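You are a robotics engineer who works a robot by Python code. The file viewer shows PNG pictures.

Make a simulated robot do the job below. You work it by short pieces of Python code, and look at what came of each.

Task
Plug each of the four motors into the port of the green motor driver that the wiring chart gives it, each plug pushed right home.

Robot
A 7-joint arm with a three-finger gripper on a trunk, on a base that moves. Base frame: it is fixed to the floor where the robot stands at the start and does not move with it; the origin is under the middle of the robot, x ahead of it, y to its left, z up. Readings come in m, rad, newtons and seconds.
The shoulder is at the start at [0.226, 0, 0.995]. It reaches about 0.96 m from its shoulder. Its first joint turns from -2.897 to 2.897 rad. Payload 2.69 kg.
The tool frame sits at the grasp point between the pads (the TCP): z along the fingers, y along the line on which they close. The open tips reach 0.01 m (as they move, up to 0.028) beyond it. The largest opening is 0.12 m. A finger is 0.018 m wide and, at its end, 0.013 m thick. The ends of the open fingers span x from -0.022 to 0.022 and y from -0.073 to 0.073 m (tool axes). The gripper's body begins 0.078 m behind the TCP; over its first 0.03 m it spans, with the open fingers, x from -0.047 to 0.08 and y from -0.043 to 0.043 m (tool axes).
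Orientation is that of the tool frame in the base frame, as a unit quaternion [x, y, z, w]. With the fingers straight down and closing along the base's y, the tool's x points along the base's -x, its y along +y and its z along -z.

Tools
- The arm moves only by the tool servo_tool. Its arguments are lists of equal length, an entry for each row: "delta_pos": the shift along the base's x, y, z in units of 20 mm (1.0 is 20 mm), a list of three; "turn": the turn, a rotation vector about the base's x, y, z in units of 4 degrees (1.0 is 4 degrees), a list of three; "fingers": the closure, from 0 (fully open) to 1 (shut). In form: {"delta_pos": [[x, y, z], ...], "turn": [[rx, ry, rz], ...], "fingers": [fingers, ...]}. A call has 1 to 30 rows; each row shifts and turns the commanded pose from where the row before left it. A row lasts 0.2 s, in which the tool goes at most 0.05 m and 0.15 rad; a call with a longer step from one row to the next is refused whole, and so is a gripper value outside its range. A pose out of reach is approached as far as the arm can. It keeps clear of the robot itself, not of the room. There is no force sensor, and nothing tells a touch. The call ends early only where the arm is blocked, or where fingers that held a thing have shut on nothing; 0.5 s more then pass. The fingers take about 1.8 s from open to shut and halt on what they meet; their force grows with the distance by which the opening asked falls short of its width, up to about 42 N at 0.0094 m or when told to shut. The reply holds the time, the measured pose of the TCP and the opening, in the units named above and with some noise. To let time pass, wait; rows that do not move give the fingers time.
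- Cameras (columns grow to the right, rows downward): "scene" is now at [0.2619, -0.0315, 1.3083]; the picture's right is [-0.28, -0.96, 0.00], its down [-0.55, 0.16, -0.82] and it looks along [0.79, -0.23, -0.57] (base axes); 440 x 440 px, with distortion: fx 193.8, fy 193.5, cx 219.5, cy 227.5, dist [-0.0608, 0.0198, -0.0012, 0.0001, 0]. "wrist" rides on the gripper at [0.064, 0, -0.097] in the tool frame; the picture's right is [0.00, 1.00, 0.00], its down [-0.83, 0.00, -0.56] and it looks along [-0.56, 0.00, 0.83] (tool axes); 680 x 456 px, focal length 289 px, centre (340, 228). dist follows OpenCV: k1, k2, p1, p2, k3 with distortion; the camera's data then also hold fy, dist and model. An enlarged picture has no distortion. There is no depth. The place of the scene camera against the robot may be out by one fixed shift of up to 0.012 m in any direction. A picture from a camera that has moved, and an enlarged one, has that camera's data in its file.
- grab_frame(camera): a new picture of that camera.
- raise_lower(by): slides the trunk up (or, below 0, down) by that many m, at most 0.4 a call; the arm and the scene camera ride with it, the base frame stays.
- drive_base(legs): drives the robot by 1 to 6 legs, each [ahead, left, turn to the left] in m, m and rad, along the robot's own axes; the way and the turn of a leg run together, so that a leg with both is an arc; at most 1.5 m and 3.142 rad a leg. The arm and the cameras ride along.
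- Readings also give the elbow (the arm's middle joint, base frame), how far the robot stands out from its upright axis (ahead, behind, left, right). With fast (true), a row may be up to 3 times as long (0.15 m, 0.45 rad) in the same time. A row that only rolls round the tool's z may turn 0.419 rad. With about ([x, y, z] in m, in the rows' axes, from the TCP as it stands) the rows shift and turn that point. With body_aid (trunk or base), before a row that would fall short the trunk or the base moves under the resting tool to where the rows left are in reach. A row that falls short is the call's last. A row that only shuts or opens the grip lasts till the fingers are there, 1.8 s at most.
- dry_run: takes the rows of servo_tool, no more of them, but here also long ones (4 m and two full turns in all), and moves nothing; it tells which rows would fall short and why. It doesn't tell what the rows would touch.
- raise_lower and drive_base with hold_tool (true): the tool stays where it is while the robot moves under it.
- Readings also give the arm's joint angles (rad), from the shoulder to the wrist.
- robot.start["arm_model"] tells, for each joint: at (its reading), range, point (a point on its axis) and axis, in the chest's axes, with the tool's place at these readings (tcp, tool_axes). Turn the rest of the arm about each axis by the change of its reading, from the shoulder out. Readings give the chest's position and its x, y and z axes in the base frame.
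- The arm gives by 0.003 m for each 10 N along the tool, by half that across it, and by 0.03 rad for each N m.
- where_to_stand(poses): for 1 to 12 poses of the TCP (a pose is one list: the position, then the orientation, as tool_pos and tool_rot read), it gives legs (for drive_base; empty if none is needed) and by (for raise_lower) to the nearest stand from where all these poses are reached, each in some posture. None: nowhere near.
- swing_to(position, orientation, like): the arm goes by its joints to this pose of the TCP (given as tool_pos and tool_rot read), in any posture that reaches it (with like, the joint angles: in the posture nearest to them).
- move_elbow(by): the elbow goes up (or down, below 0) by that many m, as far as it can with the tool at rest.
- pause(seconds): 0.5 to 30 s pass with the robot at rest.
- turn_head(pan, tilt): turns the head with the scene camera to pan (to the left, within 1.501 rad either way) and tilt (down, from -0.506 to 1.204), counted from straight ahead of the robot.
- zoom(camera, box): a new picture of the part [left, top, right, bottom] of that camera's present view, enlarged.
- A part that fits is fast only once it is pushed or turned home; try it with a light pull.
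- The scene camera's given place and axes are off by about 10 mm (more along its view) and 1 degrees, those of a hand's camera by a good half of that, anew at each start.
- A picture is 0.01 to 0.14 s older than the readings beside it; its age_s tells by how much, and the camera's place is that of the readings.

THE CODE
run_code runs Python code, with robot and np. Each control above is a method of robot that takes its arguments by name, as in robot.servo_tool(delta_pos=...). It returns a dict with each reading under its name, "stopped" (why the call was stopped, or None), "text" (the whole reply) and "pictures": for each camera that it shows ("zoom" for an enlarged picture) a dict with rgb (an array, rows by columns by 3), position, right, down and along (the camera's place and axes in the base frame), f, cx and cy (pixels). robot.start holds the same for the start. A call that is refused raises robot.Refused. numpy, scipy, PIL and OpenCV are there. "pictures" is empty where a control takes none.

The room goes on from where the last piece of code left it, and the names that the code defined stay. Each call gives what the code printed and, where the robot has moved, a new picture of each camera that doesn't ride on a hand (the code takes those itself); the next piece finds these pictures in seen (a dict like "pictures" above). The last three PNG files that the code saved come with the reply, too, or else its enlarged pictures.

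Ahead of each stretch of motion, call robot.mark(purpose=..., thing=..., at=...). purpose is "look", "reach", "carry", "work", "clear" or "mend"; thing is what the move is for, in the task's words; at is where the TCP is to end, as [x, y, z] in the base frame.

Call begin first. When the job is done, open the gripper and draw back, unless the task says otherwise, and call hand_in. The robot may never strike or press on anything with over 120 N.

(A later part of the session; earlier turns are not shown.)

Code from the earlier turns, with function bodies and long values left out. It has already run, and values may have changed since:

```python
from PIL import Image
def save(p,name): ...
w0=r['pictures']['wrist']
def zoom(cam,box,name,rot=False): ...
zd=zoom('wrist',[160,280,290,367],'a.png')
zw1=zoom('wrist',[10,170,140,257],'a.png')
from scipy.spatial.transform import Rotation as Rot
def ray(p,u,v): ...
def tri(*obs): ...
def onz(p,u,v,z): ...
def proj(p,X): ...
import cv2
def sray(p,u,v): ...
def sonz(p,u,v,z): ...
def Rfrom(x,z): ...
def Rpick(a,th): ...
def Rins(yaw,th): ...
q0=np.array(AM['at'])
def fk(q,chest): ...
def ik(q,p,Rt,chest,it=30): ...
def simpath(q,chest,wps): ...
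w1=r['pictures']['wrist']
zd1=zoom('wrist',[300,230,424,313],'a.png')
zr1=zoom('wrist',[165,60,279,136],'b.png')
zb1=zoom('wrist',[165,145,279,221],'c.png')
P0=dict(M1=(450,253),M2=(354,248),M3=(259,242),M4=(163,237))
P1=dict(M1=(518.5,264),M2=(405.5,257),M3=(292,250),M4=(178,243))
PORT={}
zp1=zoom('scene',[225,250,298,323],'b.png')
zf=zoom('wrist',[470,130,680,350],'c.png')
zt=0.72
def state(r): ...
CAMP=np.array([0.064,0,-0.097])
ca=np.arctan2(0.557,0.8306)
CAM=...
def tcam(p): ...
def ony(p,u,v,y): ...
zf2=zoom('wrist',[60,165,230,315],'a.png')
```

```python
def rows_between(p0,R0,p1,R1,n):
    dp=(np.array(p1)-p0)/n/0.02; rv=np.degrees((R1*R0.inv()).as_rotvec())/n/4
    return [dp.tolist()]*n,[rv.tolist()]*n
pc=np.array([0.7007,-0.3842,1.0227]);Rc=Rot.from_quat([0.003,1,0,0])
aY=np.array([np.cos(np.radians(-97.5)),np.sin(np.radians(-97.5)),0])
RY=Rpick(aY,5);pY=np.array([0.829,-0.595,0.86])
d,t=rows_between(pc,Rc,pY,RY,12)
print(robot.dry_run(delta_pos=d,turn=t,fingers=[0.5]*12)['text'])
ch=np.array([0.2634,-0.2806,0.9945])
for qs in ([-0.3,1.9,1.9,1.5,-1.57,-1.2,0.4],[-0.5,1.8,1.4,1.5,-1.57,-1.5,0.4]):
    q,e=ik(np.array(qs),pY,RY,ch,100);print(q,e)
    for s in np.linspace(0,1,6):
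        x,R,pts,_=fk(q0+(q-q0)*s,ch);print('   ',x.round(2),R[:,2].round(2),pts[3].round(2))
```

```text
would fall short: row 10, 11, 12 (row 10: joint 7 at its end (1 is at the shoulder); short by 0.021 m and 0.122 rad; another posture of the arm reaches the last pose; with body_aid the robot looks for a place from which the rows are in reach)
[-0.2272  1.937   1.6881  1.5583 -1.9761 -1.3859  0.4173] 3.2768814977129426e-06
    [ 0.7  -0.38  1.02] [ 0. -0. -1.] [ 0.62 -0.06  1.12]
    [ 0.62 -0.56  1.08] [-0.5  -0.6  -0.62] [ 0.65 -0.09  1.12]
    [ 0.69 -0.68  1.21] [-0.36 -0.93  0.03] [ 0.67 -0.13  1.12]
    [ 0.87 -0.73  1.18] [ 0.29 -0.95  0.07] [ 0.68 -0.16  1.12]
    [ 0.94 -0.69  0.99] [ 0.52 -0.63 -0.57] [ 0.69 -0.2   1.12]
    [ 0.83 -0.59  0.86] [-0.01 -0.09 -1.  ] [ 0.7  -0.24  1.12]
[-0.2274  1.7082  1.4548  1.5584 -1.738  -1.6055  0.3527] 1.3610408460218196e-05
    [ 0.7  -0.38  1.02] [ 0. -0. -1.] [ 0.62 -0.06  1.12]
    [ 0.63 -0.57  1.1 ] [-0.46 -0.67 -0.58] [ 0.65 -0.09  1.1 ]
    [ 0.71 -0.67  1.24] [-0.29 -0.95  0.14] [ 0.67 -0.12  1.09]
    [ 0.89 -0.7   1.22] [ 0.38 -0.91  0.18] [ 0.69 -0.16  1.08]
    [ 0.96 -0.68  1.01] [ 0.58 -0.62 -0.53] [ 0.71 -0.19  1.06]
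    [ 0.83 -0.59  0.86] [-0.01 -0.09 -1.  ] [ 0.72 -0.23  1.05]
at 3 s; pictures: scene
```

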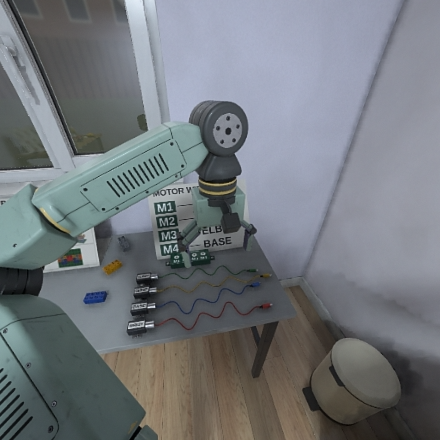

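```python
pY=np.array([0.829,-0.575,0.90])
q,e=ik(np.array([-0.3,1.9,1.9,1.5,-1.57,-1.2,0.4]),pY,RY,ch,100);print(q)
robot.mark(purpose='reach',thing='plug of the GRIP motor',at=pY.tolist())
try:
    r=robot.swing_to(position=pY.tolist(),orientation=RY.as_quat().tolist(),like=q.tolist());print(r['text']);last=r
    w2=robot.grab_frame(camera='wrist')['pictures']['wrist'];save(w2,'w.png')
except robot.Refused as ex: print('refused',ex)
```

```text
[-0.283   2.0022  1.6437  1.5652 -2.0418 -1.4284  0.4537]
clock: 8.3
tool_pos: [0.8291, -0.5754, 0.8993]
tool_rot: [0.751, 0.659, -0.034, 0.028]
opening: 0.1198
joint angles: [-0.295, 1.932, 1.571, 1.569, -1.969, -1.491, 0.424]
elbow: [0.6989, -0.2162, 1.1223]
trunk travel left (down, up): [-0.572, 0.042]
robot x, y, heading: [0.1357, -0.2803, -0.008]
stands out: [0.776, 0.306, 0.306, 0.332]
chest position: [0.2648, -0.2812, 0.9942]
chest axes: [[1.0, -0.0046, 0.0001], [0.0046, 1.0, 0.0], [-0.0001, 0.0, 1.0]]
head pan, tilt: [-0.288, 0.607]
at 8 s; pictures: scene, w.png
```

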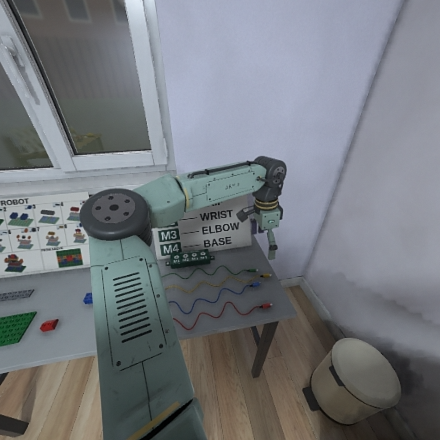

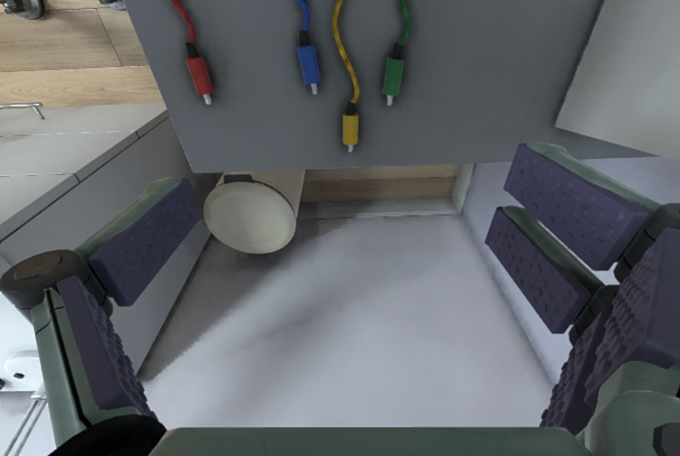

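```python
st2=state(last)
z2a=zoom('wrist',[285,28,415,115],'a.png')
z2b=zoom('wrist',[293,88,407,164],'b.png')
z2c=zoom('wrist',[143,34,257,110],'c.png')
```

```text
a.png (456, 680, 3) {'position': array([ 0.8385, -0.5045,  0.9901]), 'right': array([ 0.992 , -0.126 , -0.0003]), 'down': array([-0.098 , -0.7732,  0.6266]), 'along': array([-0.0791, -0.6215, -0.7793]), 'f': 1512.0, 'cx': 287.7, 'cy': 1046.6, 'age_s': 0.083}
b.png (456, 680, 3) {'position': array([ 0.8385, -0.5045,  0.9901]), 'right': array([ 0.992 , -0.126 , -0.0003]), 'down': array([-0.098 , -0.7732,  0.6266]), 'along': array([-0.0791, -0.6215, -0.7793]), 'f': 1724.2, 'cx': 280.4, 'cy': 836.4, 'age_s': 0.083}
c.png (456, 680, 3) {'position': array([ 0.8385, -0.5045,  0.9901]), 'right': array([ 0.992 , -0.126 , -0.0003]), 'down': array([-0.098 , -0.7732,  0.6266]), 'along': array([-0.0791, -0.6215, -0.7793]), 'f': 1724.2, 'cx': 1175.1, 'cy': 1158.5, 'age_s': 0.083}
at 8 s; pictures: a.png, b.png, c.png
```

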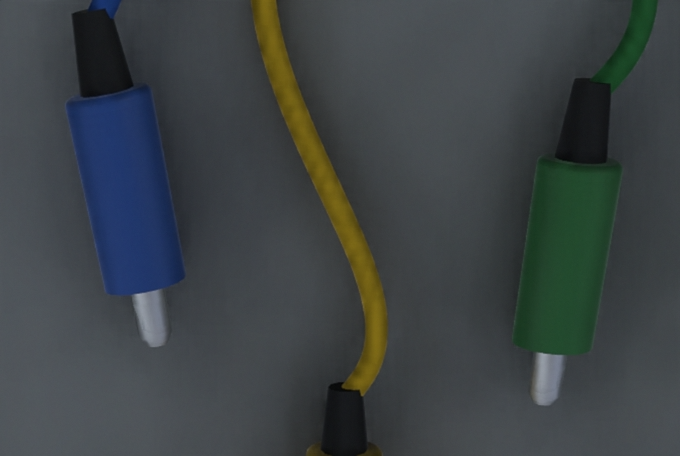

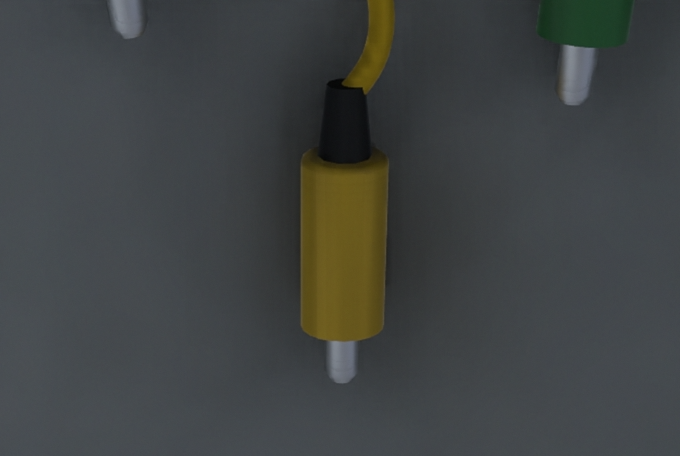

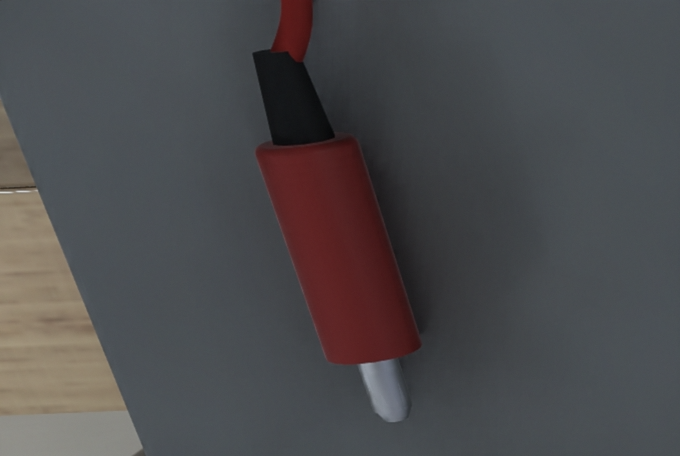

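```python
from scipy.optimize import least_squares
VIEWS={};OBS=[]
def camR(p):
    M=np.c_[p['right'],p['down'],p['along']];U,_,Vt=np.linalg.svd(M);return U@Vt
def addview(n,p,sp=0.0005,sr=0.002): VIEWS[n]=(np.array(p['position']),camR(p),sp,sr)
def addobs(v,p,d,s=1.5):
    for n,(u,w) in d.items(): OBS.append((v,n,np.array([(u-p['cx'])/p['f'],(w-p['cy'])/p['f']]),s/p['f']))
addview('w0',w0);addview('w1',w1);addview('w2',w2)
addobs('w0',zd,dict(P0,screwL=(563,200),tabL=(590,172),tabR=(62,142)),1)
addobs('w1',zd1,dict(P1,screwL=(624,212),tabL=(657,177),tabR=(35,137)),1)
addobs('w0',zw1,dict(rt=(103,126),rr=(268,137),bt=(266,380)),2)
addobs('w1',zr1,dict(rt=(151,211),rr=(373,227)),2)
addobs('w1',zb1,dict(bt=(251,124),br=(441,118),gt=(248,350),gr=(428,374),yr=(243,235)),2)
addobs('w2',z2a,dict(bt=(156,344),br=(91,13),gt=(544,403),gr=(592,81)),2)
addobs('w2',z2b,dict(yr=(346,85)),2)
addobs('w2',z2c,dict(rt=(395,419),rr=(274,52)),2)
RC=camR(CAM)
def bundle(prior=np.zeros(6),ps=np.array([.005]*3+[.009]*3),show=True,extra=None):
    global PTS,MD,MR,VC
    names=sorted({o[1] for o in OBS});vs=list(VIEWS)
    X0=[]
    for n in names:
        A=np.eye(3)*1e-6;b=np.array([.85,-.45,.73])*1e-6
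        for v,m,xy,s in OBS:
            if m==n:
                d=VIEWS[v][1]@np.r_[xy,1];d/=np.linalg.norm(d);M=np.eye(3)-np.outer(d,d);A+=M;b+=M@VIEWS[v][0]
        X0.append(np.linalg.solve(A,b))
    def unpack(x):
        cams={}
        for i,v in enumerate(vs):
            p,R,sp,sr=VIEWS[v];e=x[6+6*i:12+6*i]
            Rt=R@RC.T;tp=p-Rt@CAMP+e[:3];Rt=Rot.from_rotvec(e[3:]).as_matrix()@Rt
            cams[v]=(tp+Rt@(CAMP+x[:3]),Rt@Rot.from_rotvec(x[3:6]).as_matrix()@RC,tp,Rt)
        return cams,dict(zip(names,x[6+6*len(vs):].reshape(-1,3)))
    def res(x):
        cams,P=unpack(x);r=[(x[:6]-prior)/ps]
        for i,v in enumerate(vs):
            e=x[6+6*i:12+6*i];r+=[e[:3]/VIEWS[v][2],e[3:]/VIEWS[v][3]]
        for v,n,xy,s in OBS:
            q=cams[v][1].T@(P[n]-cams[v][0]);r.append((q[:2]/q[2]-xy)/s)
        if extra: r.append(extra(P,x))
        return np.concatenate(r)
    sol=least_squares(res,np.r_[prior,np.zeros(6*len(vs)),np.concatenate(X0)],x_scale=1e-3)
    VC,PTS=unpack(sol.x);MD,MR=sol.x[:3],sol.x[3:6]
    sd=np.sqrt(np.diag(np.linalg.pinv(sol.jac.T@sol.jac)))
    if show:
        print('cost',2*sol.cost,'n',len(sol.fun)-len(sol.x),'mount',sol.x[:6],'sd',sd[:6])
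        for i,n in enumerate(names): print(n,PTS[n],sd[6+6*len(vs)+3*i:][:3])
def ex1(P,x):
    z=np.array([P[n][2] for n in ['rt','rr','bt','br','gt','gr','yr','yt'] if n in P]);z2=np.array([P[n][2] for n in P0])
    return np.r_[(z-z.mean())/0.0005,(z2-z2.mean())/0.0001]
bundle(extra=ex1)
def fix(p,v=None):
    if v: c,R=VC[v][:2]
    else:
        Rt=camR(p)@RC.T;c=p['position']+Rt@MD;R=Rt@Rot.from_rotvec(MR).as_matrix()@RC
    return dict(p,position=c,right=R[:,0],down=R[:,1],along=R[:,2])
print(onz(fix(z2b,'w2'),342,380,PTS['yr'][2]))
```

```text
cost 12.012038955082783 n 31 mount [-0.0075 -0.0018  0.0003  0.0005 -0.0105  0.0008] sd [0.0019 0.0016 0.005  0.0037 0.0045 0.0042]
M1 [ 1.0032 -0.2922  0.7545] [0.0021 0.002  0.0054]
M2 [ 1.0001 -0.3283  0.7545] [0.002  0.002  0.0054]
M3 [ 0.997  -0.3641  0.7545] [0.0019 0.0019 0.0054]
M4 [ 0.9941 -0.4     0.7545] [0.0019 0.0019 0.0054]
br [ 0.8047 -0.5309  0.7304] [0.0011 0.0011 0.0053]
bt [ 0.8059 -0.5758  0.7306] [0.0012 0.0012 0.0053]
gr [ 0.8755 -0.5483  0.7303] [0.0015 0.0013 0.0053]
gt [ 0.8678 -0.5929  0.7305] [0.0015 0.0014 0.0053]
rr [ 0.7171 -0.5275  0.7303] [0.0008 0.0009 0.0053]
rt [ 0.7138 -0.5727  0.7304] [0.0009 0.0009 0.0053]
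screwL [ 1.0029 -0.2538  0.7302] [0.0024 0.002  0.0056]
tabL [ 0.9931 -0.243   0.7242] [0.0024 0.002  0.0056]
tabR [ 0.9758 -0.4467  0.7244] [0.0019 0.0019 0.0054]
yr [ 0.8354 -0.5862  0.7303] [0.0013 0.0013 0.0053]
[ 0.8302 -0.6311  0.7303]
at 8 s; pictures: none, as the robot has not moved
```

```python
CMD=[pY.copy(),RY];GRIP=0.0
def go(wps,f=None,vp=0.035,vr=0.13,nmin=2,quiet=False,dry=False,fspan=(0,1)):
    """flowing path through waypoints [(p,R),...] from the commanded pose"""
    global CMD,GRIP,last
    Ps=[CMD[0]]+[np.array(w[0],float) for w in wps];Rs=[CMD[1]]+[w[1] for w in wps]
    L=[max(np.linalg.norm(Ps[i+1]-Ps[i])/vp,(Rs[i+1]*Rs[i].inv()).magnitude()/vr,1e-6) for i in range(len(wps))]
    S=np.r_[0,np.cumsum(L)];n=max(nmin,int(np.ceil(S[-1]+(1 if S[-1]>2 else 0))))
    w=np.ones(n)
    if n>2: w[0]=w[-1]=0.5
    ss=np.cumsum(w)/w.sum()*S[-1]
    D=[];T=[];F=[];pp,Rp_=Ps[0],Rs[0];f=GRIP if f is None else f
    for k,s in enumerate(ss):
        i=min(np.searchsorted(S,s-1e-9)-1,len(L)-1);i=max(i,0);u=(s-S[i])/L[i]
        p=Ps[i]+(Ps[i+1]-Ps[i])*u;R=Rot.from_rotvec((Rs[i+1]*Rs[i].inv()).as_rotvec()*u)*Rs[i]
        D.append(((p-pp)/0.02).tolist());T.append((np.degrees((R*Rp_.inv()).as_rotvec())/4).tolist());pp,Rp_=p,R
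        g=np.clip(((k+1)/n-fspan[0])/(fspan[1]-fspan[0]),0,1);F.append(float(GRIP+(f-GRIP)*g))
    if dry:
        print(n,robot.dry_run(delta_pos=D,turn=T,fingers=F)['text']);return
    r=robot.servo_tool(delta_pos=D,turn=T,fingers=F);last=r;GRIP=f;CMD=[Ps[-1],Rs[-1]]
    rep(r);return r
def rep(r):
    p,R=state(r)
    print('t',r['clock'],'stopped',r['stopped'],'pos',p,'err mm',((p-CMD[0])*1e3).round(1),'rot err deg',np.degrees((R*CMD[1].inv()).as_rotvec()).round(2),'open',r['opening'],'\n   q',r['joint angles'],'elbow',r['elbow'],'chest',r['chest position'])
def wpic(name='w.png'):
    p=robot.grab_frame(camera='wrist')['pictures']['wrist'];save(p,name);return p
def unit(v): return np.array(v)/np.linalg.norm(v)
aY=unit([-0.0052,-0.0449,0]);RY=Rpick(aY,5)
gY=np.array([0.8338,-0.5996,0.730])
pre=gY-RY.apply([0,0,0.024])+[0,0,0.033]
robot.mark(purpose='reach',thing='plug of the GRIP motor',at=(pre-[0,0,0.033]).tolist())
r=go([(pre,RY)],f=0.8,nmin=8,fspan=(0,0.85));print(r['text'])
w3=wpic();z3=zoom('wrist',[230,110,470,271],'a.png');zs3=zoom('scene',[230,225,303,298],'b.png')
```

```text
t 10.4 stopped None pos [ 0.8341 -0.5972  0.7857] err mm [ 0.1  0.3 -1.2] rot err deg [ 0.11 -0.3  -0.04] open 0.0242 
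   q [-0.227, 1.77, 1.703, 1.578, -1.798, -1.358, 0.363] elbow [0.7189, -0.2396, 1.0594] chest [0.2649, -0.2811, 0.994]
clock: 10.4
tool_pos: [0.8341, -0.5972, 0.7857]
tool_rot: [0.746, 0.664, -0.03, 0.03]
opening: 0.0242
joint angles: [-0.227, 1.77, 1.703, 1.578, -1.798, -1.358, 0.363]
elbow: [0.7189, -0.2396, 1.0594]
joints allow a turn about the tool's z of: [2.618, -3.491]
trunk travel left (down, up): [-0.572, 0.042]
robot x, y, heading: [0.1357, -0.2803, -0.008]
stands out: [0.744, 0.306, 0.306, 0.354]
chest position: [0.2649, -0.2811, 0.994]
chest axes: [[1.0, -0.0046, -0.0001], [0.0046, 1.0, 0.0], [0.0001, 0.0, 1.0]]
head pan, tilt: [-0.288, 0.607]
a.png (456, 680, 3) {'position': array([ 0.8424, -0.5254,  0.8766]), 'right': array([ 0.9936, -0.1129,  0.0031]), 'down': array([-0.09  , -0.7755,  0.6249]), 'along': array([-0.0681, -0.6212, -0.7807]), 'f': 818.7, 'cx': 311.7, 'cy': 334.2, 'age_s': 0.102}
b.png (440, 440, 3) {'position': array([ 0.3999, -0.3135,  1.3078]), 'right': array([-0.2893, -0.9572,  0.0001]), 'down': array([-0.546 ,  0.165 , -0.8214]), 'along': array([ 0.7862, -0.2376, -0.5704]), 'f': 1142.9, 'cx': -61.8, 'cy': 15.0, 'age_s': 0.1}
at 10 s; pictures: scene, w.png, a.png, b.png
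```

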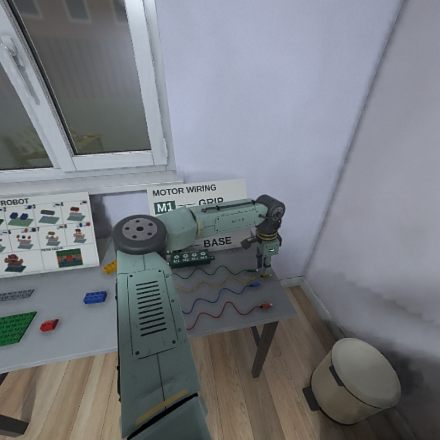

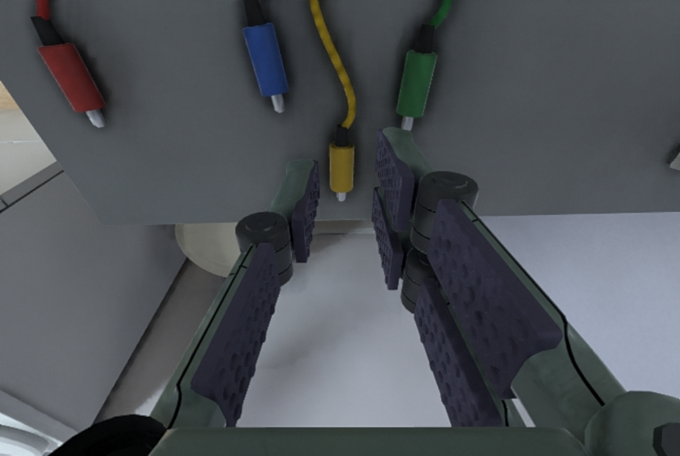

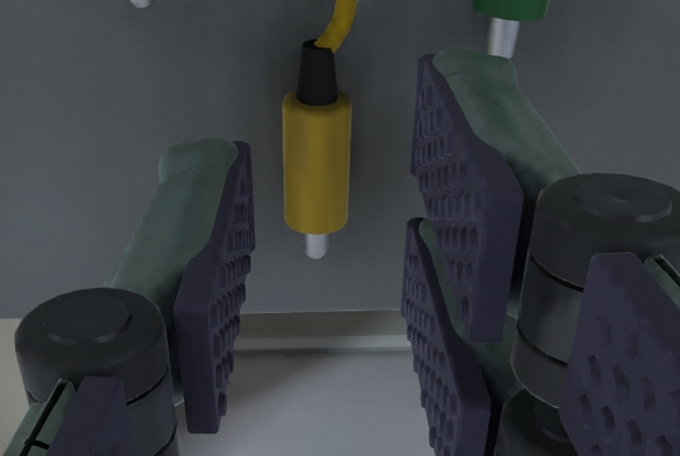

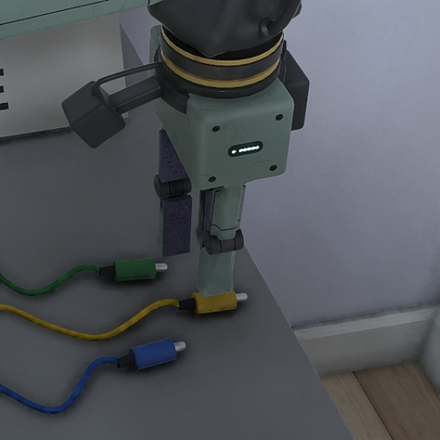

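```python
st3=state(last)
z3a=zoom('wrist',[255,80,445,207],'a.png');z3b=zoom('wrist',[10,5,200,132],'b.png');z3c=zoom('wrist',[350,15,530,136],'c.png')
```

```text
a.png (456, 680, 3) {'position': array([ 0.8424, -0.5254,  0.8766]), 'right': array([ 0.9936, -0.1129,  0.0031]), 'down': array([-0.09  , -0.7755,  0.6249]), 'along': array([-0.0681, -0.6212, -0.7807]), 'f': 1034.5, 'cx': 304.2, 'cy': 530.4, 'age_s': 0.102}
b.png (456, 680, 3) {'position': array([ 0.8424, -0.5254,  0.8766]), 'right': array([ 0.9936, -0.1129,  0.0031]), 'down': array([-0.09  , -0.7755,  0.6249]), 'along': array([-0.0681, -0.6212, -0.7807]), 'f': 1034.5, 'cx': 1181.1, 'cy': 798.8, 'age_s': 0.102}
c.png (456, 680, 3) {'position': array([ 0.8424, -0.5254,  0.8766]), 'right': array([ 0.9936, -0.1129,  0.0031]), 'down': array([-0.09  , -0.7755,  0.6249]), 'along': array([-0.0681, -0.6212, -0.7807]), 'f': 1089.3, 'cx': -36.9, 'cy': 802.7, 'age_s': 0.102}
at 10 s; pictures: a.png, b.png, c.png
```

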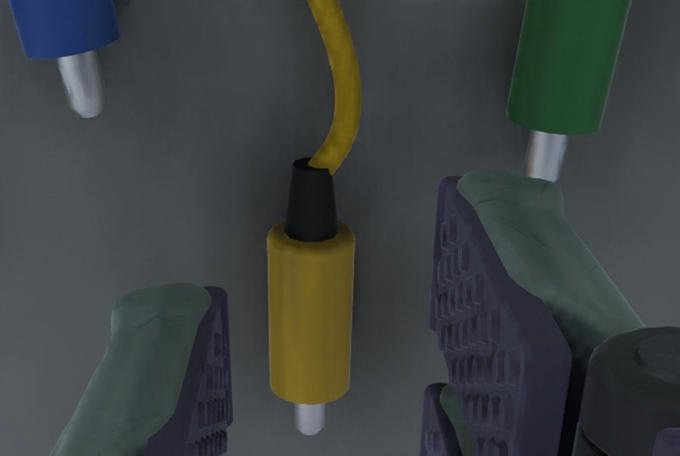

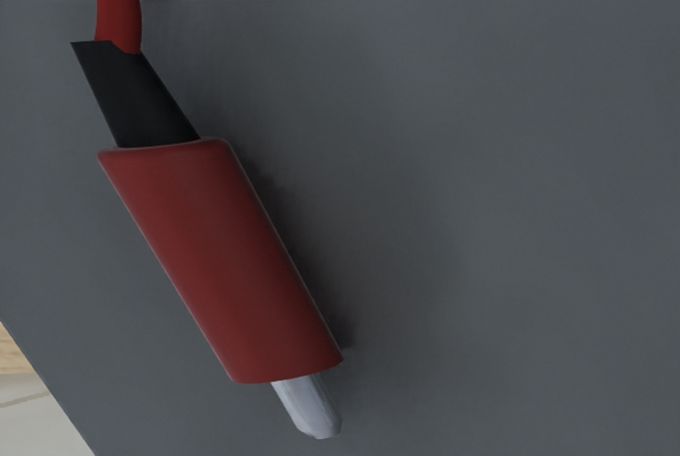

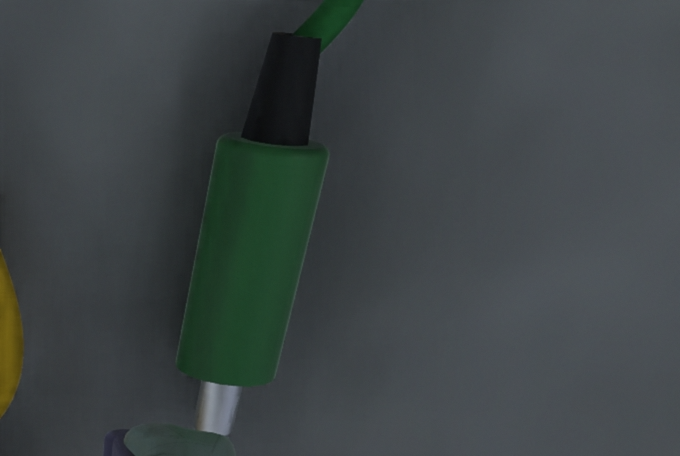

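```python
addview('w3',w3)
addobs('w3',z3a,dict(bt=(88,113),yr=(312,165),yt=(310,430)),2.5)
addobs('w3',z3b,dict(rt=(323,435),rr=(102,42)),3)
addobs('w3',z3c,dict(gr=(297,36)),2.5)
addobs('w2',z2b,dict(yt=(342,379)),2)
bundle(extra=ex1)
FO=[(z3,(419,56),.022,1,1,1),(z3,(411,176),.004,-1,1,1),(z3,(408,219),-.004,1,1,1),(z3,(402,312),-.022,-1,1,1),(z3,(251,143),.009,1,-1,1),(z3,(255,248),-.009,-1,-1,1),
    (zf,(346,31),.022,1,1,0),(zf,(315,122),.004,-1,1,0),(zf,(301,162),-.004,1,1,0),(zf,(277,229),-.022,-1,1,0),(zf2,(474,41),.009,1,-1,0),(zf2,(512,162),-.009,-1,-1,0)]
def fres(x):
    R=Rot.from_rotvec(x[3:6]).as_matrix()@RC;c=CAMP+x[:3];r=[]
    for p,uv,xx,sx,sy,cl in FO:
        X=np.array([xx-sx*x[6],sy*((.0121 if cl else .0599)+x[7]),(x[8] if cl else .010)-x[6]])
        q=R.T@(X-c);r+=list((q[:2]/q[2]*p['f']+[p['cx'],p['cy']]-uv)/2)
    return np.r_[r,(x[:6]-np.r_[MD,MR])/np.array([.002,.002,.006,.004,.004,.004])]
s=least_squares(fres,np.r_[MD,MR,0,0,.028],x_scale=1e-3);print(s.x,s.fun.round(1),np.sqrt(np.diag(np.linalg.inv(s.jac.T@s.jac))))
f3=fix(z3a,'w3');za=PTS['yr'][2]
print([onz(f3,*uv,za) for uv in [(267,238),(355,238),(270,388),(350,388),(294,410),(325,410)]])
```

```text
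cost 14.674741888069207 n 43 mount [-0.0084 -0.0016  0.0003  0.0019 -0.0083  0.0003] sd [0.0016 0.0014 0.005  0.0031 0.0036 0.0041]
M1 [ 1.0029 -0.2923  0.754 ] [0.0019 0.0019 0.0053]
M2 [ 1.     -0.3284  0.754 ] [0.0019 0.0019 0.0053]
M3 [ 0.9969 -0.3642  0.754 ] [0.0018 0.0019 0.0053]
M4 [ 0.994  -0.4001  0.754 ] [0.0018 0.0019 0.0053]
br [ 0.8045 -0.5308  0.731 ] [0.001  0.0011 0.0051]
bt [ 0.8057 -0.5755  0.7313] [0.001  0.0011 0.0051]
gr [ 0.8752 -0.5481  0.7309] [0.0012 0.0013 0.0051]
gt [ 0.8674 -0.5925  0.7312] [0.0012 0.0013 0.0052]
rr [ 0.7171 -0.5275  0.7309] [0.0008 0.0008 0.0051]
rt [ 0.7138 -0.5724  0.7312] [0.0008 0.0009 0.0051]
screwL [ 1.0027 -0.254   0.7296] [0.0023 0.002  0.0054]
tabL [ 0.9929 -0.2432  0.7236] [0.0023 0.0019 0.0054]
tabR [ 0.9756 -0.4468  0.7242] [0.0018 0.0018 0.0053]
yr [ 0.8352 -0.5859  0.731 ] [0.0011 0.0012 0.0051]
yt [ 0.83   -0.6304  0.7311] [0.0012 0.0013 0.0051]
[-0.0089 -0.0029  0.0059  0.0006 -0.0088  0.0027  0.0002  0.0003  0.0279] [ 0.5  0.1  0.4 -1.8  0.1  0.9 -0.1  0.6 -0.5  0.3 -0.1 -0.5  0.4 -1.1 -0.5  0.3 -0.3 -0.5 -1.   2.2  0.1  0.3  0.4 -0.3 -0.3 -0.6  0.9 -0.3 -0.1
  0.6] [0.0004 0.0005 0.0004 0.0034 0.0038 0.0022 0.0001 0.0002 0.0005]
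[array([ 0.8274, -0.5959,  0.731 ]), array([ 0.8404, -0.5974,  0.731 ]), array([ 0.8244, -0.6215,  0.731 ]), array([ 0.8374, -0.623 ,  0.731 ]), array([ 0.8278, -0.6261,  0.731 ]), array([ 0.833 , -0.6267,  0.731 ])]
at 10 s; pictures: none, as the robot has not moved
```

```python
PRI=s.x[:6].copy()
def fres2(x):
    return fres(np.r_[x[:6],0.0002,0.0003,0.0278])[:24]
def ex2(P,x): return np.r_[ex1(P,x),fres2(x)]
bundle(extra=ex2)
tp,Rt=VC['w3'][2:];print(tp,st3[0])
for n in ['yr','yt','gt','bt']: print(n,Rt.T@(PTS[n]-tp))
# scene cam check: project fingertips and plugs
for n,X in [('yt',PTS['yt']),('yr',PTS['yr']),('gt',PTS['gt']),('bt',PTS['bt']),('fing',tp+Rt@[.022,.012,.028]),('fing2',tp+Rt@[.004,.012,.028])]: print(n,proj(zs3,X))
zs3b=zoom('scene',[248,255,284,291],'b.png')
```

```text
cost 31.110880463075883 n 67 mount [-0.0091 -0.0028  0.0058  0.0006 -0.0077  0.0032] sd [0.0003 0.0003 0.0002 0.0019 0.0023 0.0017]
M1 [ 1.0028 -0.2943  0.7486] [0.0013 0.0007 0.0012]
M2 [ 0.9997 -0.3303  0.7486] [0.0013 0.0007 0.0012]
M3 [ 0.9965 -0.3661  0.7486] [0.0012 0.0007 0.0012]
M4 [ 0.9935 -0.4018  0.7486] [0.0012 0.0007 0.0012]
br [ 0.8036 -0.5316  0.7259] [0.0005 0.0005 0.0011]
bt [ 0.8047 -0.5762  0.7261] [0.0004 0.0005 0.001 ]
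gr [ 0.8742 -0.5491  0.7257] [0.0006 0.0005 0.0011]
gt [ 0.8663 -0.5934  0.726 ] [0.0006 0.0007 0.0011]
rr [ 0.7164 -0.528   0.7258] [0.0005 0.0004 0.0009]
rt [ 0.7131 -0.5729  0.726 ] [0.0005 0.0005 0.0009]
screwL [ 1.0027 -0.2559  0.7242] [0.0015 0.0007 0.0014]
tabL [ 0.9929 -0.2451  0.7182] [0.0015 0.0007 0.0014]
tabR [ 0.9748 -0.4484  0.7189] [0.0012 0.0008 0.0014]
yr [ 0.8341 -0.5867  0.7258] [0.0005 0.0006 0.0011]
yt [ 0.8288 -0.6311  0.7259] [0.0005 0.0008 0.0011]
[ 0.8347 -0.5972  0.7854] [ 0.8341 -0.5972  0.7857]
yr [ 0.0153 -0.0019  0.0584]
yt [-0.0293 -0.0022  0.0622]
gt [0.0123 0.0308 0.0587]
bt [ 0.0224 -0.0324  0.0575]
yt [214.3431 308.8031]
yr [148.535  318.2501]
gt [136.8417 279.5736]
bt [153.6382 357.4324]
fing [132.473  272.2853]
fing2 [159.5165 266.8463]
b.png (440, 440, 3) {'position': array([ 0.3999, -0.3135,  1.3078]), 'right': array([-0.2893, -0.9572,  0.0001]), 'down': array([-0.546 ,  0.165 , -0.8214]), 'along': array([ 0.7862, -0.2376, -0.5704]), 'f': 2315.3, 'cx': -341.5, 'cy': -330.6, 'age_s': 0.1}
at 10 s; pictures: b.png
```

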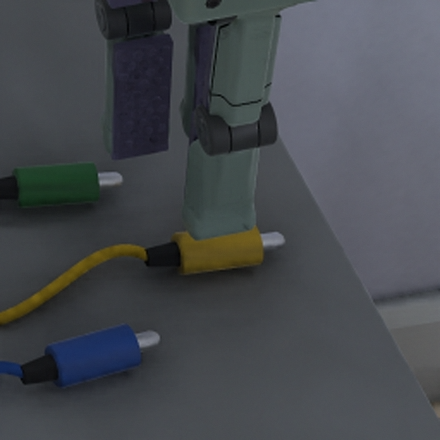

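```python
ZT=0.7194;TH=3.5
def grasp_pose(rel,tip,xf=0.024,clear=0.0005):
    a=unit([*(tip-rel)[:2],0]);R=Rpick(a,TH)
    g=rel+a*(0.0363-xf);g[2]=ZT+0.0065
    t=np.radians(TH);zp_=0.028-(0.0065-clear-0.022*np.sin(t))/np.cos(t)
    return g-R.apply([0,0,zp_]),R,zp_
gp,gR,zp_=grasp_pose(PTS['yr'],PTS['yt']);print(gp,zp_)
off=CMD[0]-VC['w3'][2];print(off)
r=go([(gp+off,gR)],f=0.828,vp=0.012)
w4=wpic();z4=zoom('wrist',[255,110,445,237],'a.png');zs4=zoom('scene',[248,255,284,291],'b.png')
```

```text
[ 0.8328 -0.5975  0.7492] 0.02333436552097358
[-0.0006 -0.0004  0.0016]
t 11.8 stopped None pos [ 0.8323 -0.598   0.7491] err mm [ 0.1 -0.1 -1.6] rot err deg [-0.15  0.05  0.09] open 0.0213 
   q [-0.204, 1.735, 1.763, 1.573, -1.763, -1.321, 0.353] elbow [0.7177, -0.2448, 1.0467] chest [0.2647, -0.2812, 0.9941]
a.png (456, 680, 3) {'position': array([ 0.8396, -0.529 ,  0.8414]), 'right': array([ 0.9937, -0.112 , -0.0032]), 'down': array([-0.087 , -0.7892,  0.6079]), 'along': array([-0.0706, -0.6038, -0.794 ]), 'f': 1034.5, 'cx': 304.2, 'cy': 423.1, 'age_s': 0.074}
b.png (440, 440, 3) {'position': array([ 0.3995, -0.3136,  1.3079]), 'right': array([-0.2893, -0.9572, -0.0001]), 'down': array([-0.5457,  0.165 , -0.8216]), 'along': array([ 0.7864, -0.2376, -0.5701]), 'f': 2315.3, 'cx': -341.5, 'cy': -330.6, 'age_s': 0.071}
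at 12 s; pictures: scene, w.png, a.png, b.png
```

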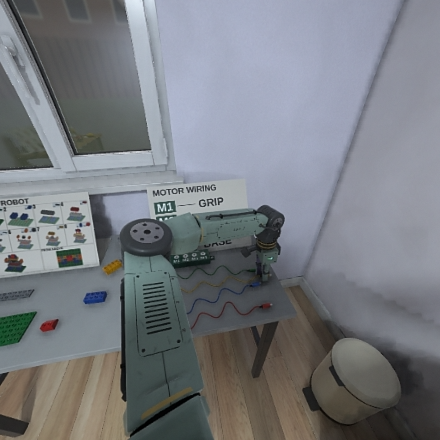

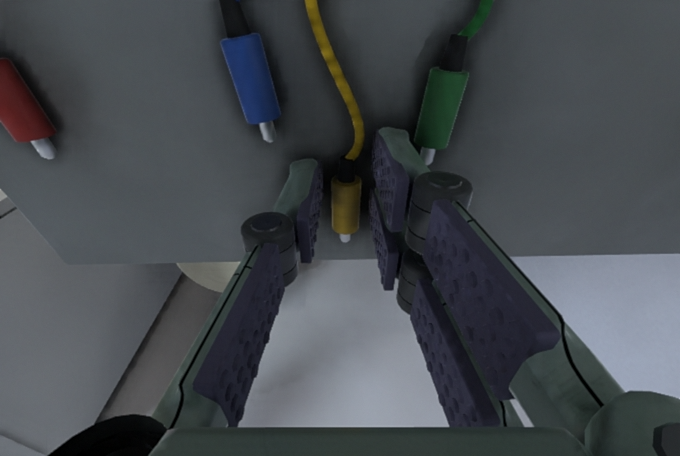

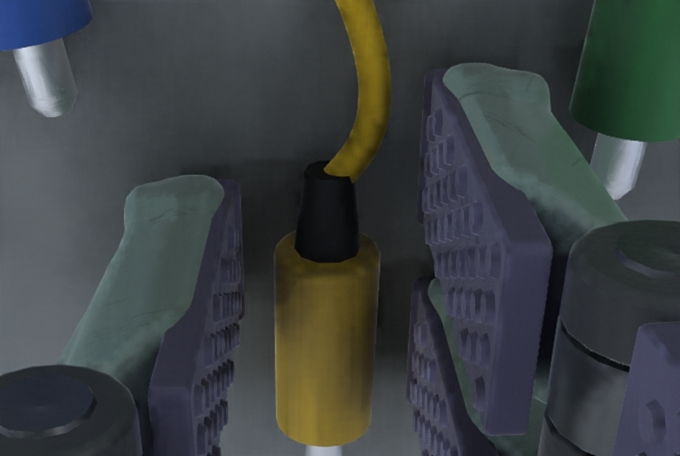

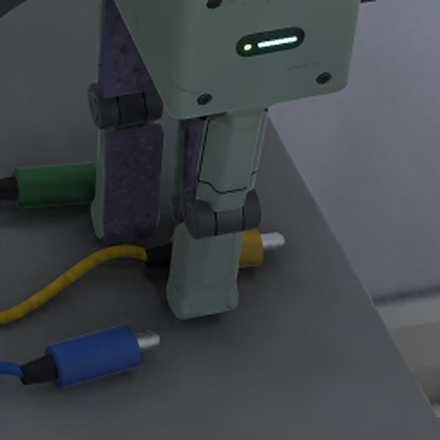

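```python
z4b=zoom('wrist',[270,145,425,249],'a.png')
addview('w4',w4)
addobs('w4',z4,dict(bt=(53,112),yr=(329,172),gt=(615,193)),2.5)
bundle(extra=ex2,show=False);print(MD,MR,PTS['yr'],PTS['yt'],PTS['M1'],PTS['M4'])
def circ(c,a,r,n=48):
    a=unit(a);u=unit(np.cross(a,[0.3,0.5,0.81]));v=np.cross(a,u);t=np.linspace(0,2*np.pi,n,endpoint=False)
    return c+r*(np.outer(np.cos(t),u)+np.outer(np.sin(t),v))
def projN(p,X):
    q=np.array(X)-p['position'];z=q@p['along']
    return np.c_[p['cx']+p['f']*(q@p['right'])/z,p['cy']+p['f']*(q@p['down'])/z]
DIM=dict(rb=0.0065,L=0.026,rp=0.00275,Lp=0.009,Lr=0.010)
def draw(img,p,X,col,closed=True,k=1):
    cv2.polylines(img,[np.round((projN(p,X)*k)*16).astype(np.int32)],closed,col,1,cv2.LINE_AA,4)
def drawplug(img,p,F,a,k=1):
    D=DIM
    for s_,r_ in [(0,D['rb']),(-D['L'],D['rb']),(D['Lp']-0.0012,D['rp']),(D['Lp'],0.0016),(-D['L']-D['Lr'],0.003)]:
        draw(img,p,circ(F+a*s_,a,r_),(255,0,255),k=k)
def big(p,k=2,g=1.3): return np.ascontiguousarray(np.clip(cv2.resize(p['rgb'],None,fx=k,fy=k,interpolation=cv2.INTER_CUBIC).astype(float)*g,0,255).astype(np.uint8))
a=unit(PTS['yt']-PTS['yr']);F=PTS['yr']+a*0.036
im=big(z4b);drawplug(im,fix(z4b,'w4'),F,a,2);Image.fromarray(im).save('a.png')
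a2=unit(PTS['rt']-PTS['rr']);im=big(z3b);drawplug(im,fix(z3b,'w3'),PTS['rr']+a2*.036,a2,2);Image.fromarray(im).save('b.png')
tp,Rt=VC['w4'][2:];print('in tool',Rt.T@(F-tp),Rt.T@a,'low corner',tp+Rt@[.022,0.01,.028])
```

```text
a.png (456, 680, 3) {'position': array([ 0.8396, -0.529 ,  0.8414]), 'right': array([ 0.9937, -0.112 , -0.0032]), 'down': array([-0.087 , -0.7892,  0.6079]), 'along': array([-0.0706, -0.6038, -0.794 ]), 'f': 1267.4, 'cx': 307.1, 'cy': 363.9, 'age_s': 0.074}
[-0.0091 -0.0026  0.0058] [ 0.0019 -0.0077  0.004 ] [ 0.8335 -0.5869  0.7263] [ 0.8282 -0.6312  0.7263] [ 1.0025 -0.2948  0.7485] [ 0.9932 -0.4023  0.7485]
in tool [-0.0233 -0.0002  0.0237] [-0.998  -0.0048  0.0631] low corner [ 0.8444 -0.5791  0.7192]
at 12 s; pictures: a.png, b.png
```

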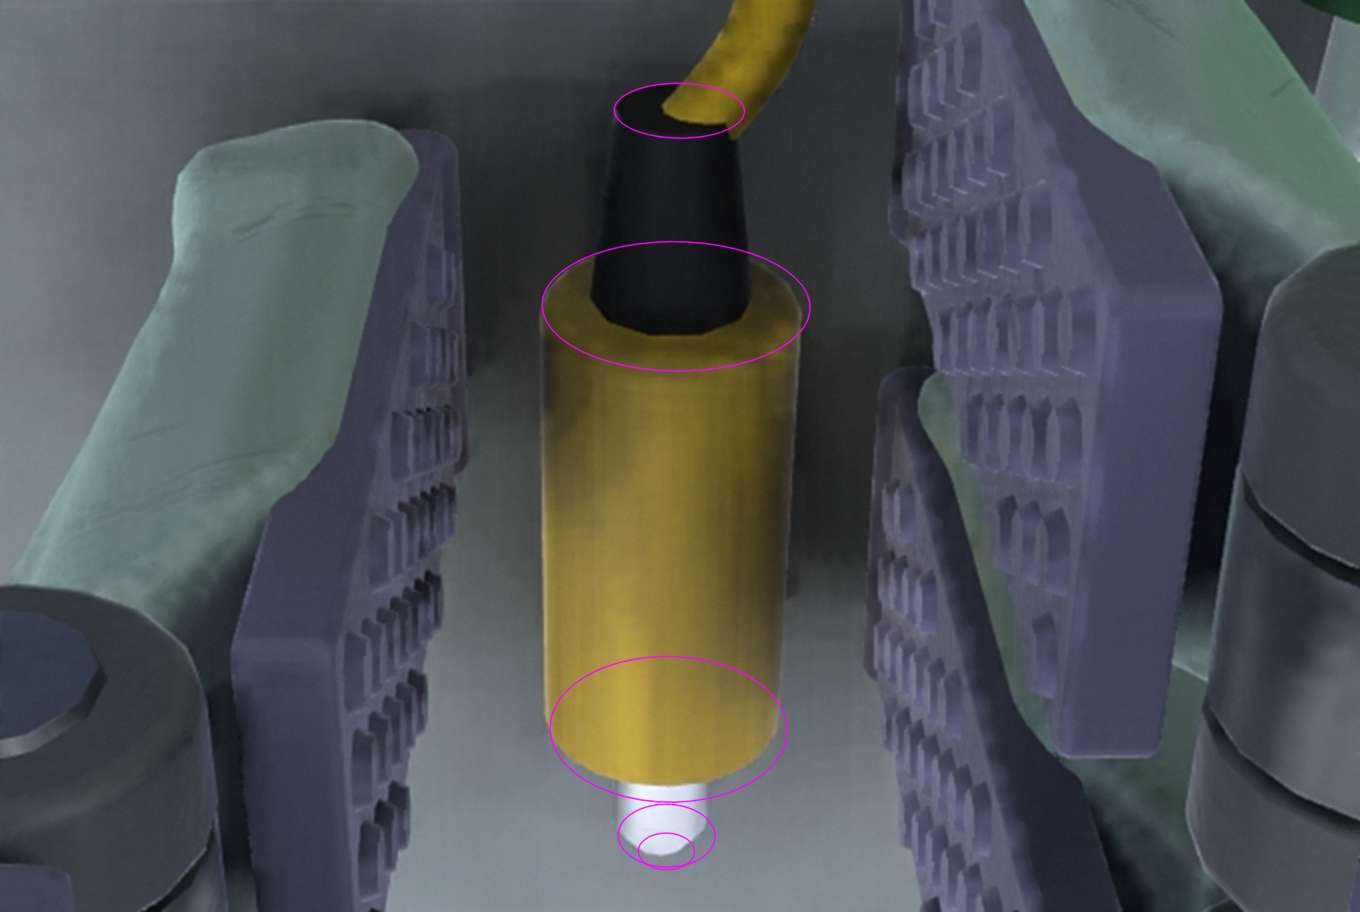

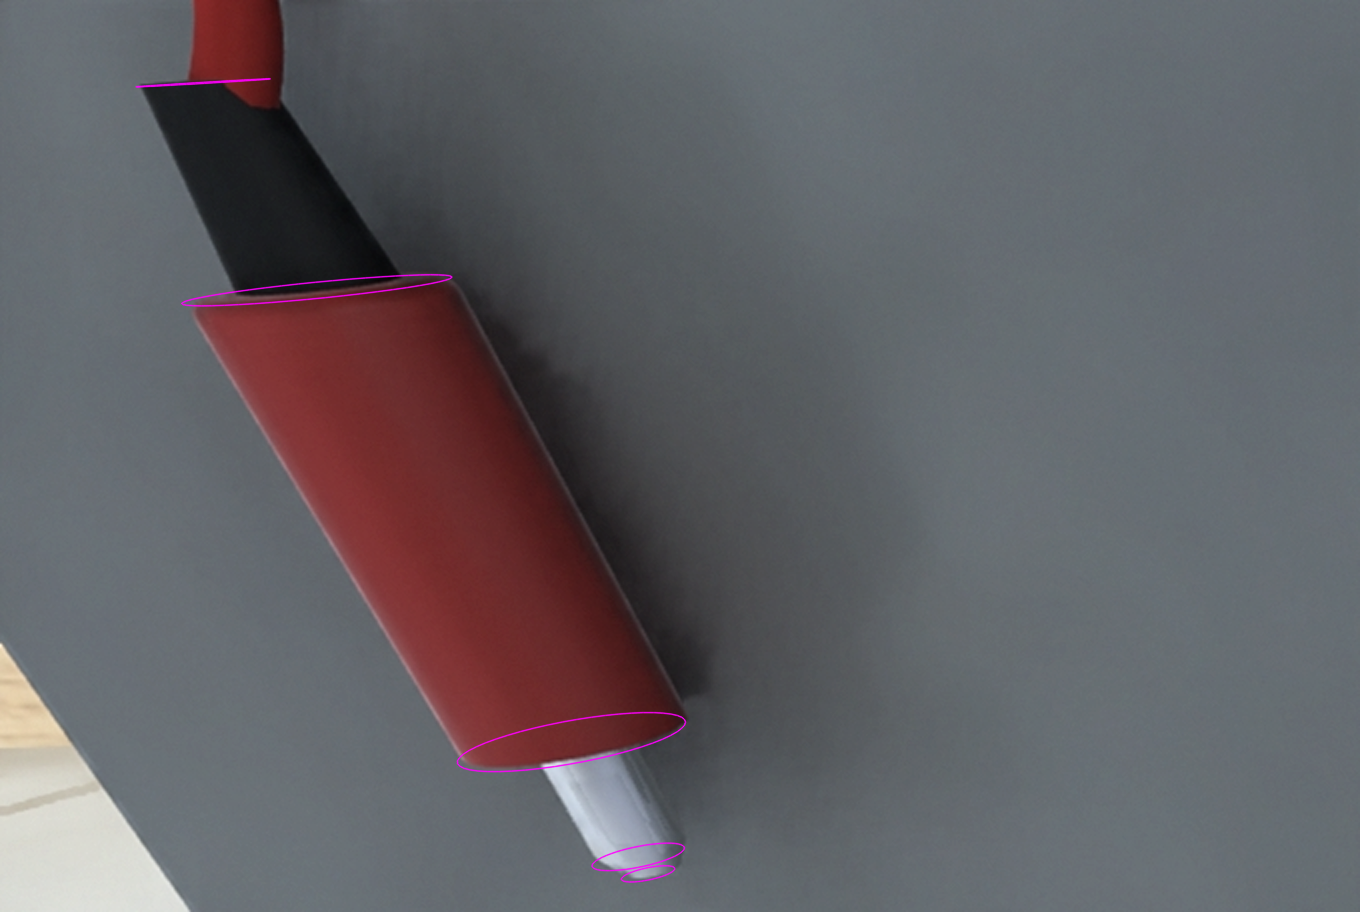

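```python
from scipy.ndimage import map_coordinates,gaussian_filter
DIM=dict(rb=0.0065,L=0.026,rp=0.0025,Lp=0.009,Lr=0.010,ch=0.0008,r1=0.004,r2=0.003,tc=0.0015,rt=0.0015)
def parts(D):
    return [[(0,D['rb']-D['ch']),(-D['ch'],D['rb']),(-D['L']+D['ch'],D['rb']),(-D['L'],D['rb']-D['ch'])],
            [(0,D['rp']),(D['Lp']-D['tc'],D['rp']),(D['Lp'],D['rt'])],
            [(-D['L'],D['r1']),(-D['L']-D['Lr'],D['r2'])]]
def partpts(p,F,a,D): return [projN(p,np.concatenate([circ(F+a*s_,a,r_,72) for s_,r_ in pr])) for pr in parts(D)]
def edges(p,F,a,D,rng=8,step=7):
    lab=cv2.cvtColor(p['rgb'],cv2.COLOR_RGB2LAB).astype(float);lab=np.dstack([gaussian_filter(lab[...,i],0.8) for i in range(3)])
    H=[cv2.convexHull(x.astype(np.float32))[:,0] for x in partpts(p,F,a,D)];out=[]
    for i,h in enumerate(H):
        hh=np.r_[h,h[:1]].astype(float);s_=np.r_[0,np.cumsum(np.linalg.norm(np.diff(hh,axis=0),axis=1))];c=h.mean(0)
        at=lambda t:np.array([np.interp(t%s_[-1],s_,hh[:,0]),np.interp(t%s_[-1],s_,hh[:,1])])
        for t in np.arange(0,s_[-1],step if i==0 else step*0.6):
            x=at(t);tg=unit(at(t+2)-at(t-2));n=np.array([tg[1],-tg[0]]);n*=np.sign(n@(x-c))
            if any(cv2.pointPolygonTest(H[j],(float(x[0]),float(x[1])),True)>-5 for j in range(3) if j!=i):continue
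            if not(rng<x[0]<lab.shape[1]-rng and rng<x[1]<lab.shape[0]-rng):continue
            ts=np.arange(-rng,rng+.01,.25);pr=0
            for o in(-2,0,2):
                q=x+o*tg+np.outer(ts,n)-0.5;pr=pr+np.array([map_coordinates(lab[...,k],[q[:,1],q[:,0]],order=1) for k in range(3)])/3
            g=np.linalg.norm(gaussian_filter(pr,(0,2),order=(0,1)),axis=0)*4*np.exp(-(ts/rng)**2*0.7);k=g.argmax()
            if g[k]>1.5 and 0<k<len(ts)-1: out.append((i,x+ts[k]*n,n))
    return out
def eres(p,E,F,a,D):
    PP=partpts(p,F,a,D);return np.array([x@n-(PP[i]@n).max() for i,x,n in E])
def fitplug(p,F,a,D=None,name=None,rngs=(14,7,4,3),sa=1.0):
    D=D or DIM;a0=unit(a)
    for rng in rngs:
        E=edges(p,F,a,D,rng);u=unit(np.cross(a,[0.3,0.5,0.81]));v=np.cross(a,u)
        f=lambda x:np.r_[eres(p,E,F+x[:3],unit(a+x[3]*u+x[4]*v),D),(unit(a+x[3]*u+x[4]*v)-a0)/sa]
        s_=least_squares(f,np.zeros(5),x_scale=[1e-3]*3+[.05]*2,loss='soft_l1',f_scale=0.7,diff_step=None)
        F=F+s_.x[:3];a=unit(a+s_.x[3]*u+s_.x[4]*v)
    if name:
        im=big(p)
        for x in partpts(p,F,a,D): cv2.polylines(im,[np.round((cv2.convexHull(x.astype(np.float32))[:,0]*2-.5)*16).astype(np.int32)],True,(255,0,255),1,cv2.LINE_AA,4)
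        for i,x,n in E: cv2.circle(im,tuple(np.round(x*2-.5).astype(int).tolist()),2,(0,255,255),-1)
        Image.fromarray(im).save(name)
    return F,a,np.median(np.abs(s_.fun)),E
SETS=[(z4b,'w4','y'),(z3a,'w3','y'),(z3b,'w3','r'),(z3c,'w3','g'),(z2b,'w2','y'),(z2c,'w2','r'),(z2a,'w2','g'),(z2a,'w2','b'),(zr1,'w1','r'),(zb1,'w1','b'),(zb1,'w1','g')]
for it in range(2):
    FS=[]
    for p,v,c in SETS:
        a=unit(PTS[c+'t']-PTS[c+'r']);FS.append(fitplug(fix(p,v),PTS[c+'r']+a*.036,a,rngs=(8,4,3),sa=0.002))
    keys=['rb','rp','Lp','Lr','ch','r1','r2','tc','rt']
    def f(x):
        D=dict(DIM,**dict(zip(keys,x[:9])));return np.concatenate([eres(fix(p,v),fs[3],fs[0]+x[9+3*i:12+3*i],fs[1],D) for i,((p,v,c),fs) in enumerate(zip(SETS,FS))])
    s_=least_squares(f,np.r_[[DIM[k] for k in keys],np.zeros(3*len(SETS))],x_scale=1e-3,loss='soft_l1',f_scale=.7,max_nfev=15)
    DIM.update(zip(keys,s_.x[:9]));print({k:round(float(v)*1e3,2) for k,v in DIM.items()})
for p,v,c in SETS:
    a=unit(PTS[c+'t']-PTS[c+'r']);F,a,e,E=fitplug(fix(p,v),PTS[c+'r']+a*.036,a,name='a.png' if v=='w4' else None,rngs=(8,4,3));print(v,c,F,a,round(e,2),len(E))
```

```text
{'rb': 6.51, 'L': 26.0, 'rp': 2.39, 'Lp': 9.03, 'Lr': 10.12, 'ch': 0.59, 'r1': 2.84, 'r2': 2.89, 'tc': 1.55, 'rt': 1.25}
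{'rb': 6.51, 'L': 26.0, 'rp': 2.34, 'Lp': 9.08, 'Lr': 10.23, 'ch': 0.46, 'r1': 3.01, 'r2': 2.73, 'tc': 1.62, 'rt': 1.21}
w4 y [ 0.8288 -0.6238  0.7242] [-0.1218 -0.9925  0.0027] 0.24 135
w3 y [ 0.8292 -0.6228  0.7258] [-0.1169 -0.993  -0.0157] 0.26 109
w3 r [ 0.7122 -0.5643  0.7249] [-0.0856 -0.9963  0.0082] 0.62 159
w3 g [ 0.8677 -0.585   0.724 ] [-0.1404 -0.9799 -0.1416] 0.43 151
w2 y [ 0.8292 -0.6228  0.7256] [-0.119  -0.9927 -0.0179] 0.15 116
w2 r [ 0.7119 -0.5647  0.7228] [-0.0799 -0.9968  0.0088] 0.51 143
w2 g [ 0.8675 -0.5853  0.724 ] [-0.1722 -0.9847 -0.0275] 0.34 129
w2 b [ 0.8038 -0.568   0.7235] [ 0.018  -0.9994 -0.0295] 0.77 130
w1 r [ 0.7135 -0.5645  0.7255] [-0.0721 -0.9974 -0.0081] 0.75 88
w1 b [ 0.8061 -0.5699  0.7213] [ 0.0276 -0.9995  0.0167] 0.54 73
w1 g [ 0.8659 -0.5834  0.7289] [-0.137  -0.9895 -0.0471] 0.33 70
at 12 s; pictures: a.png
```

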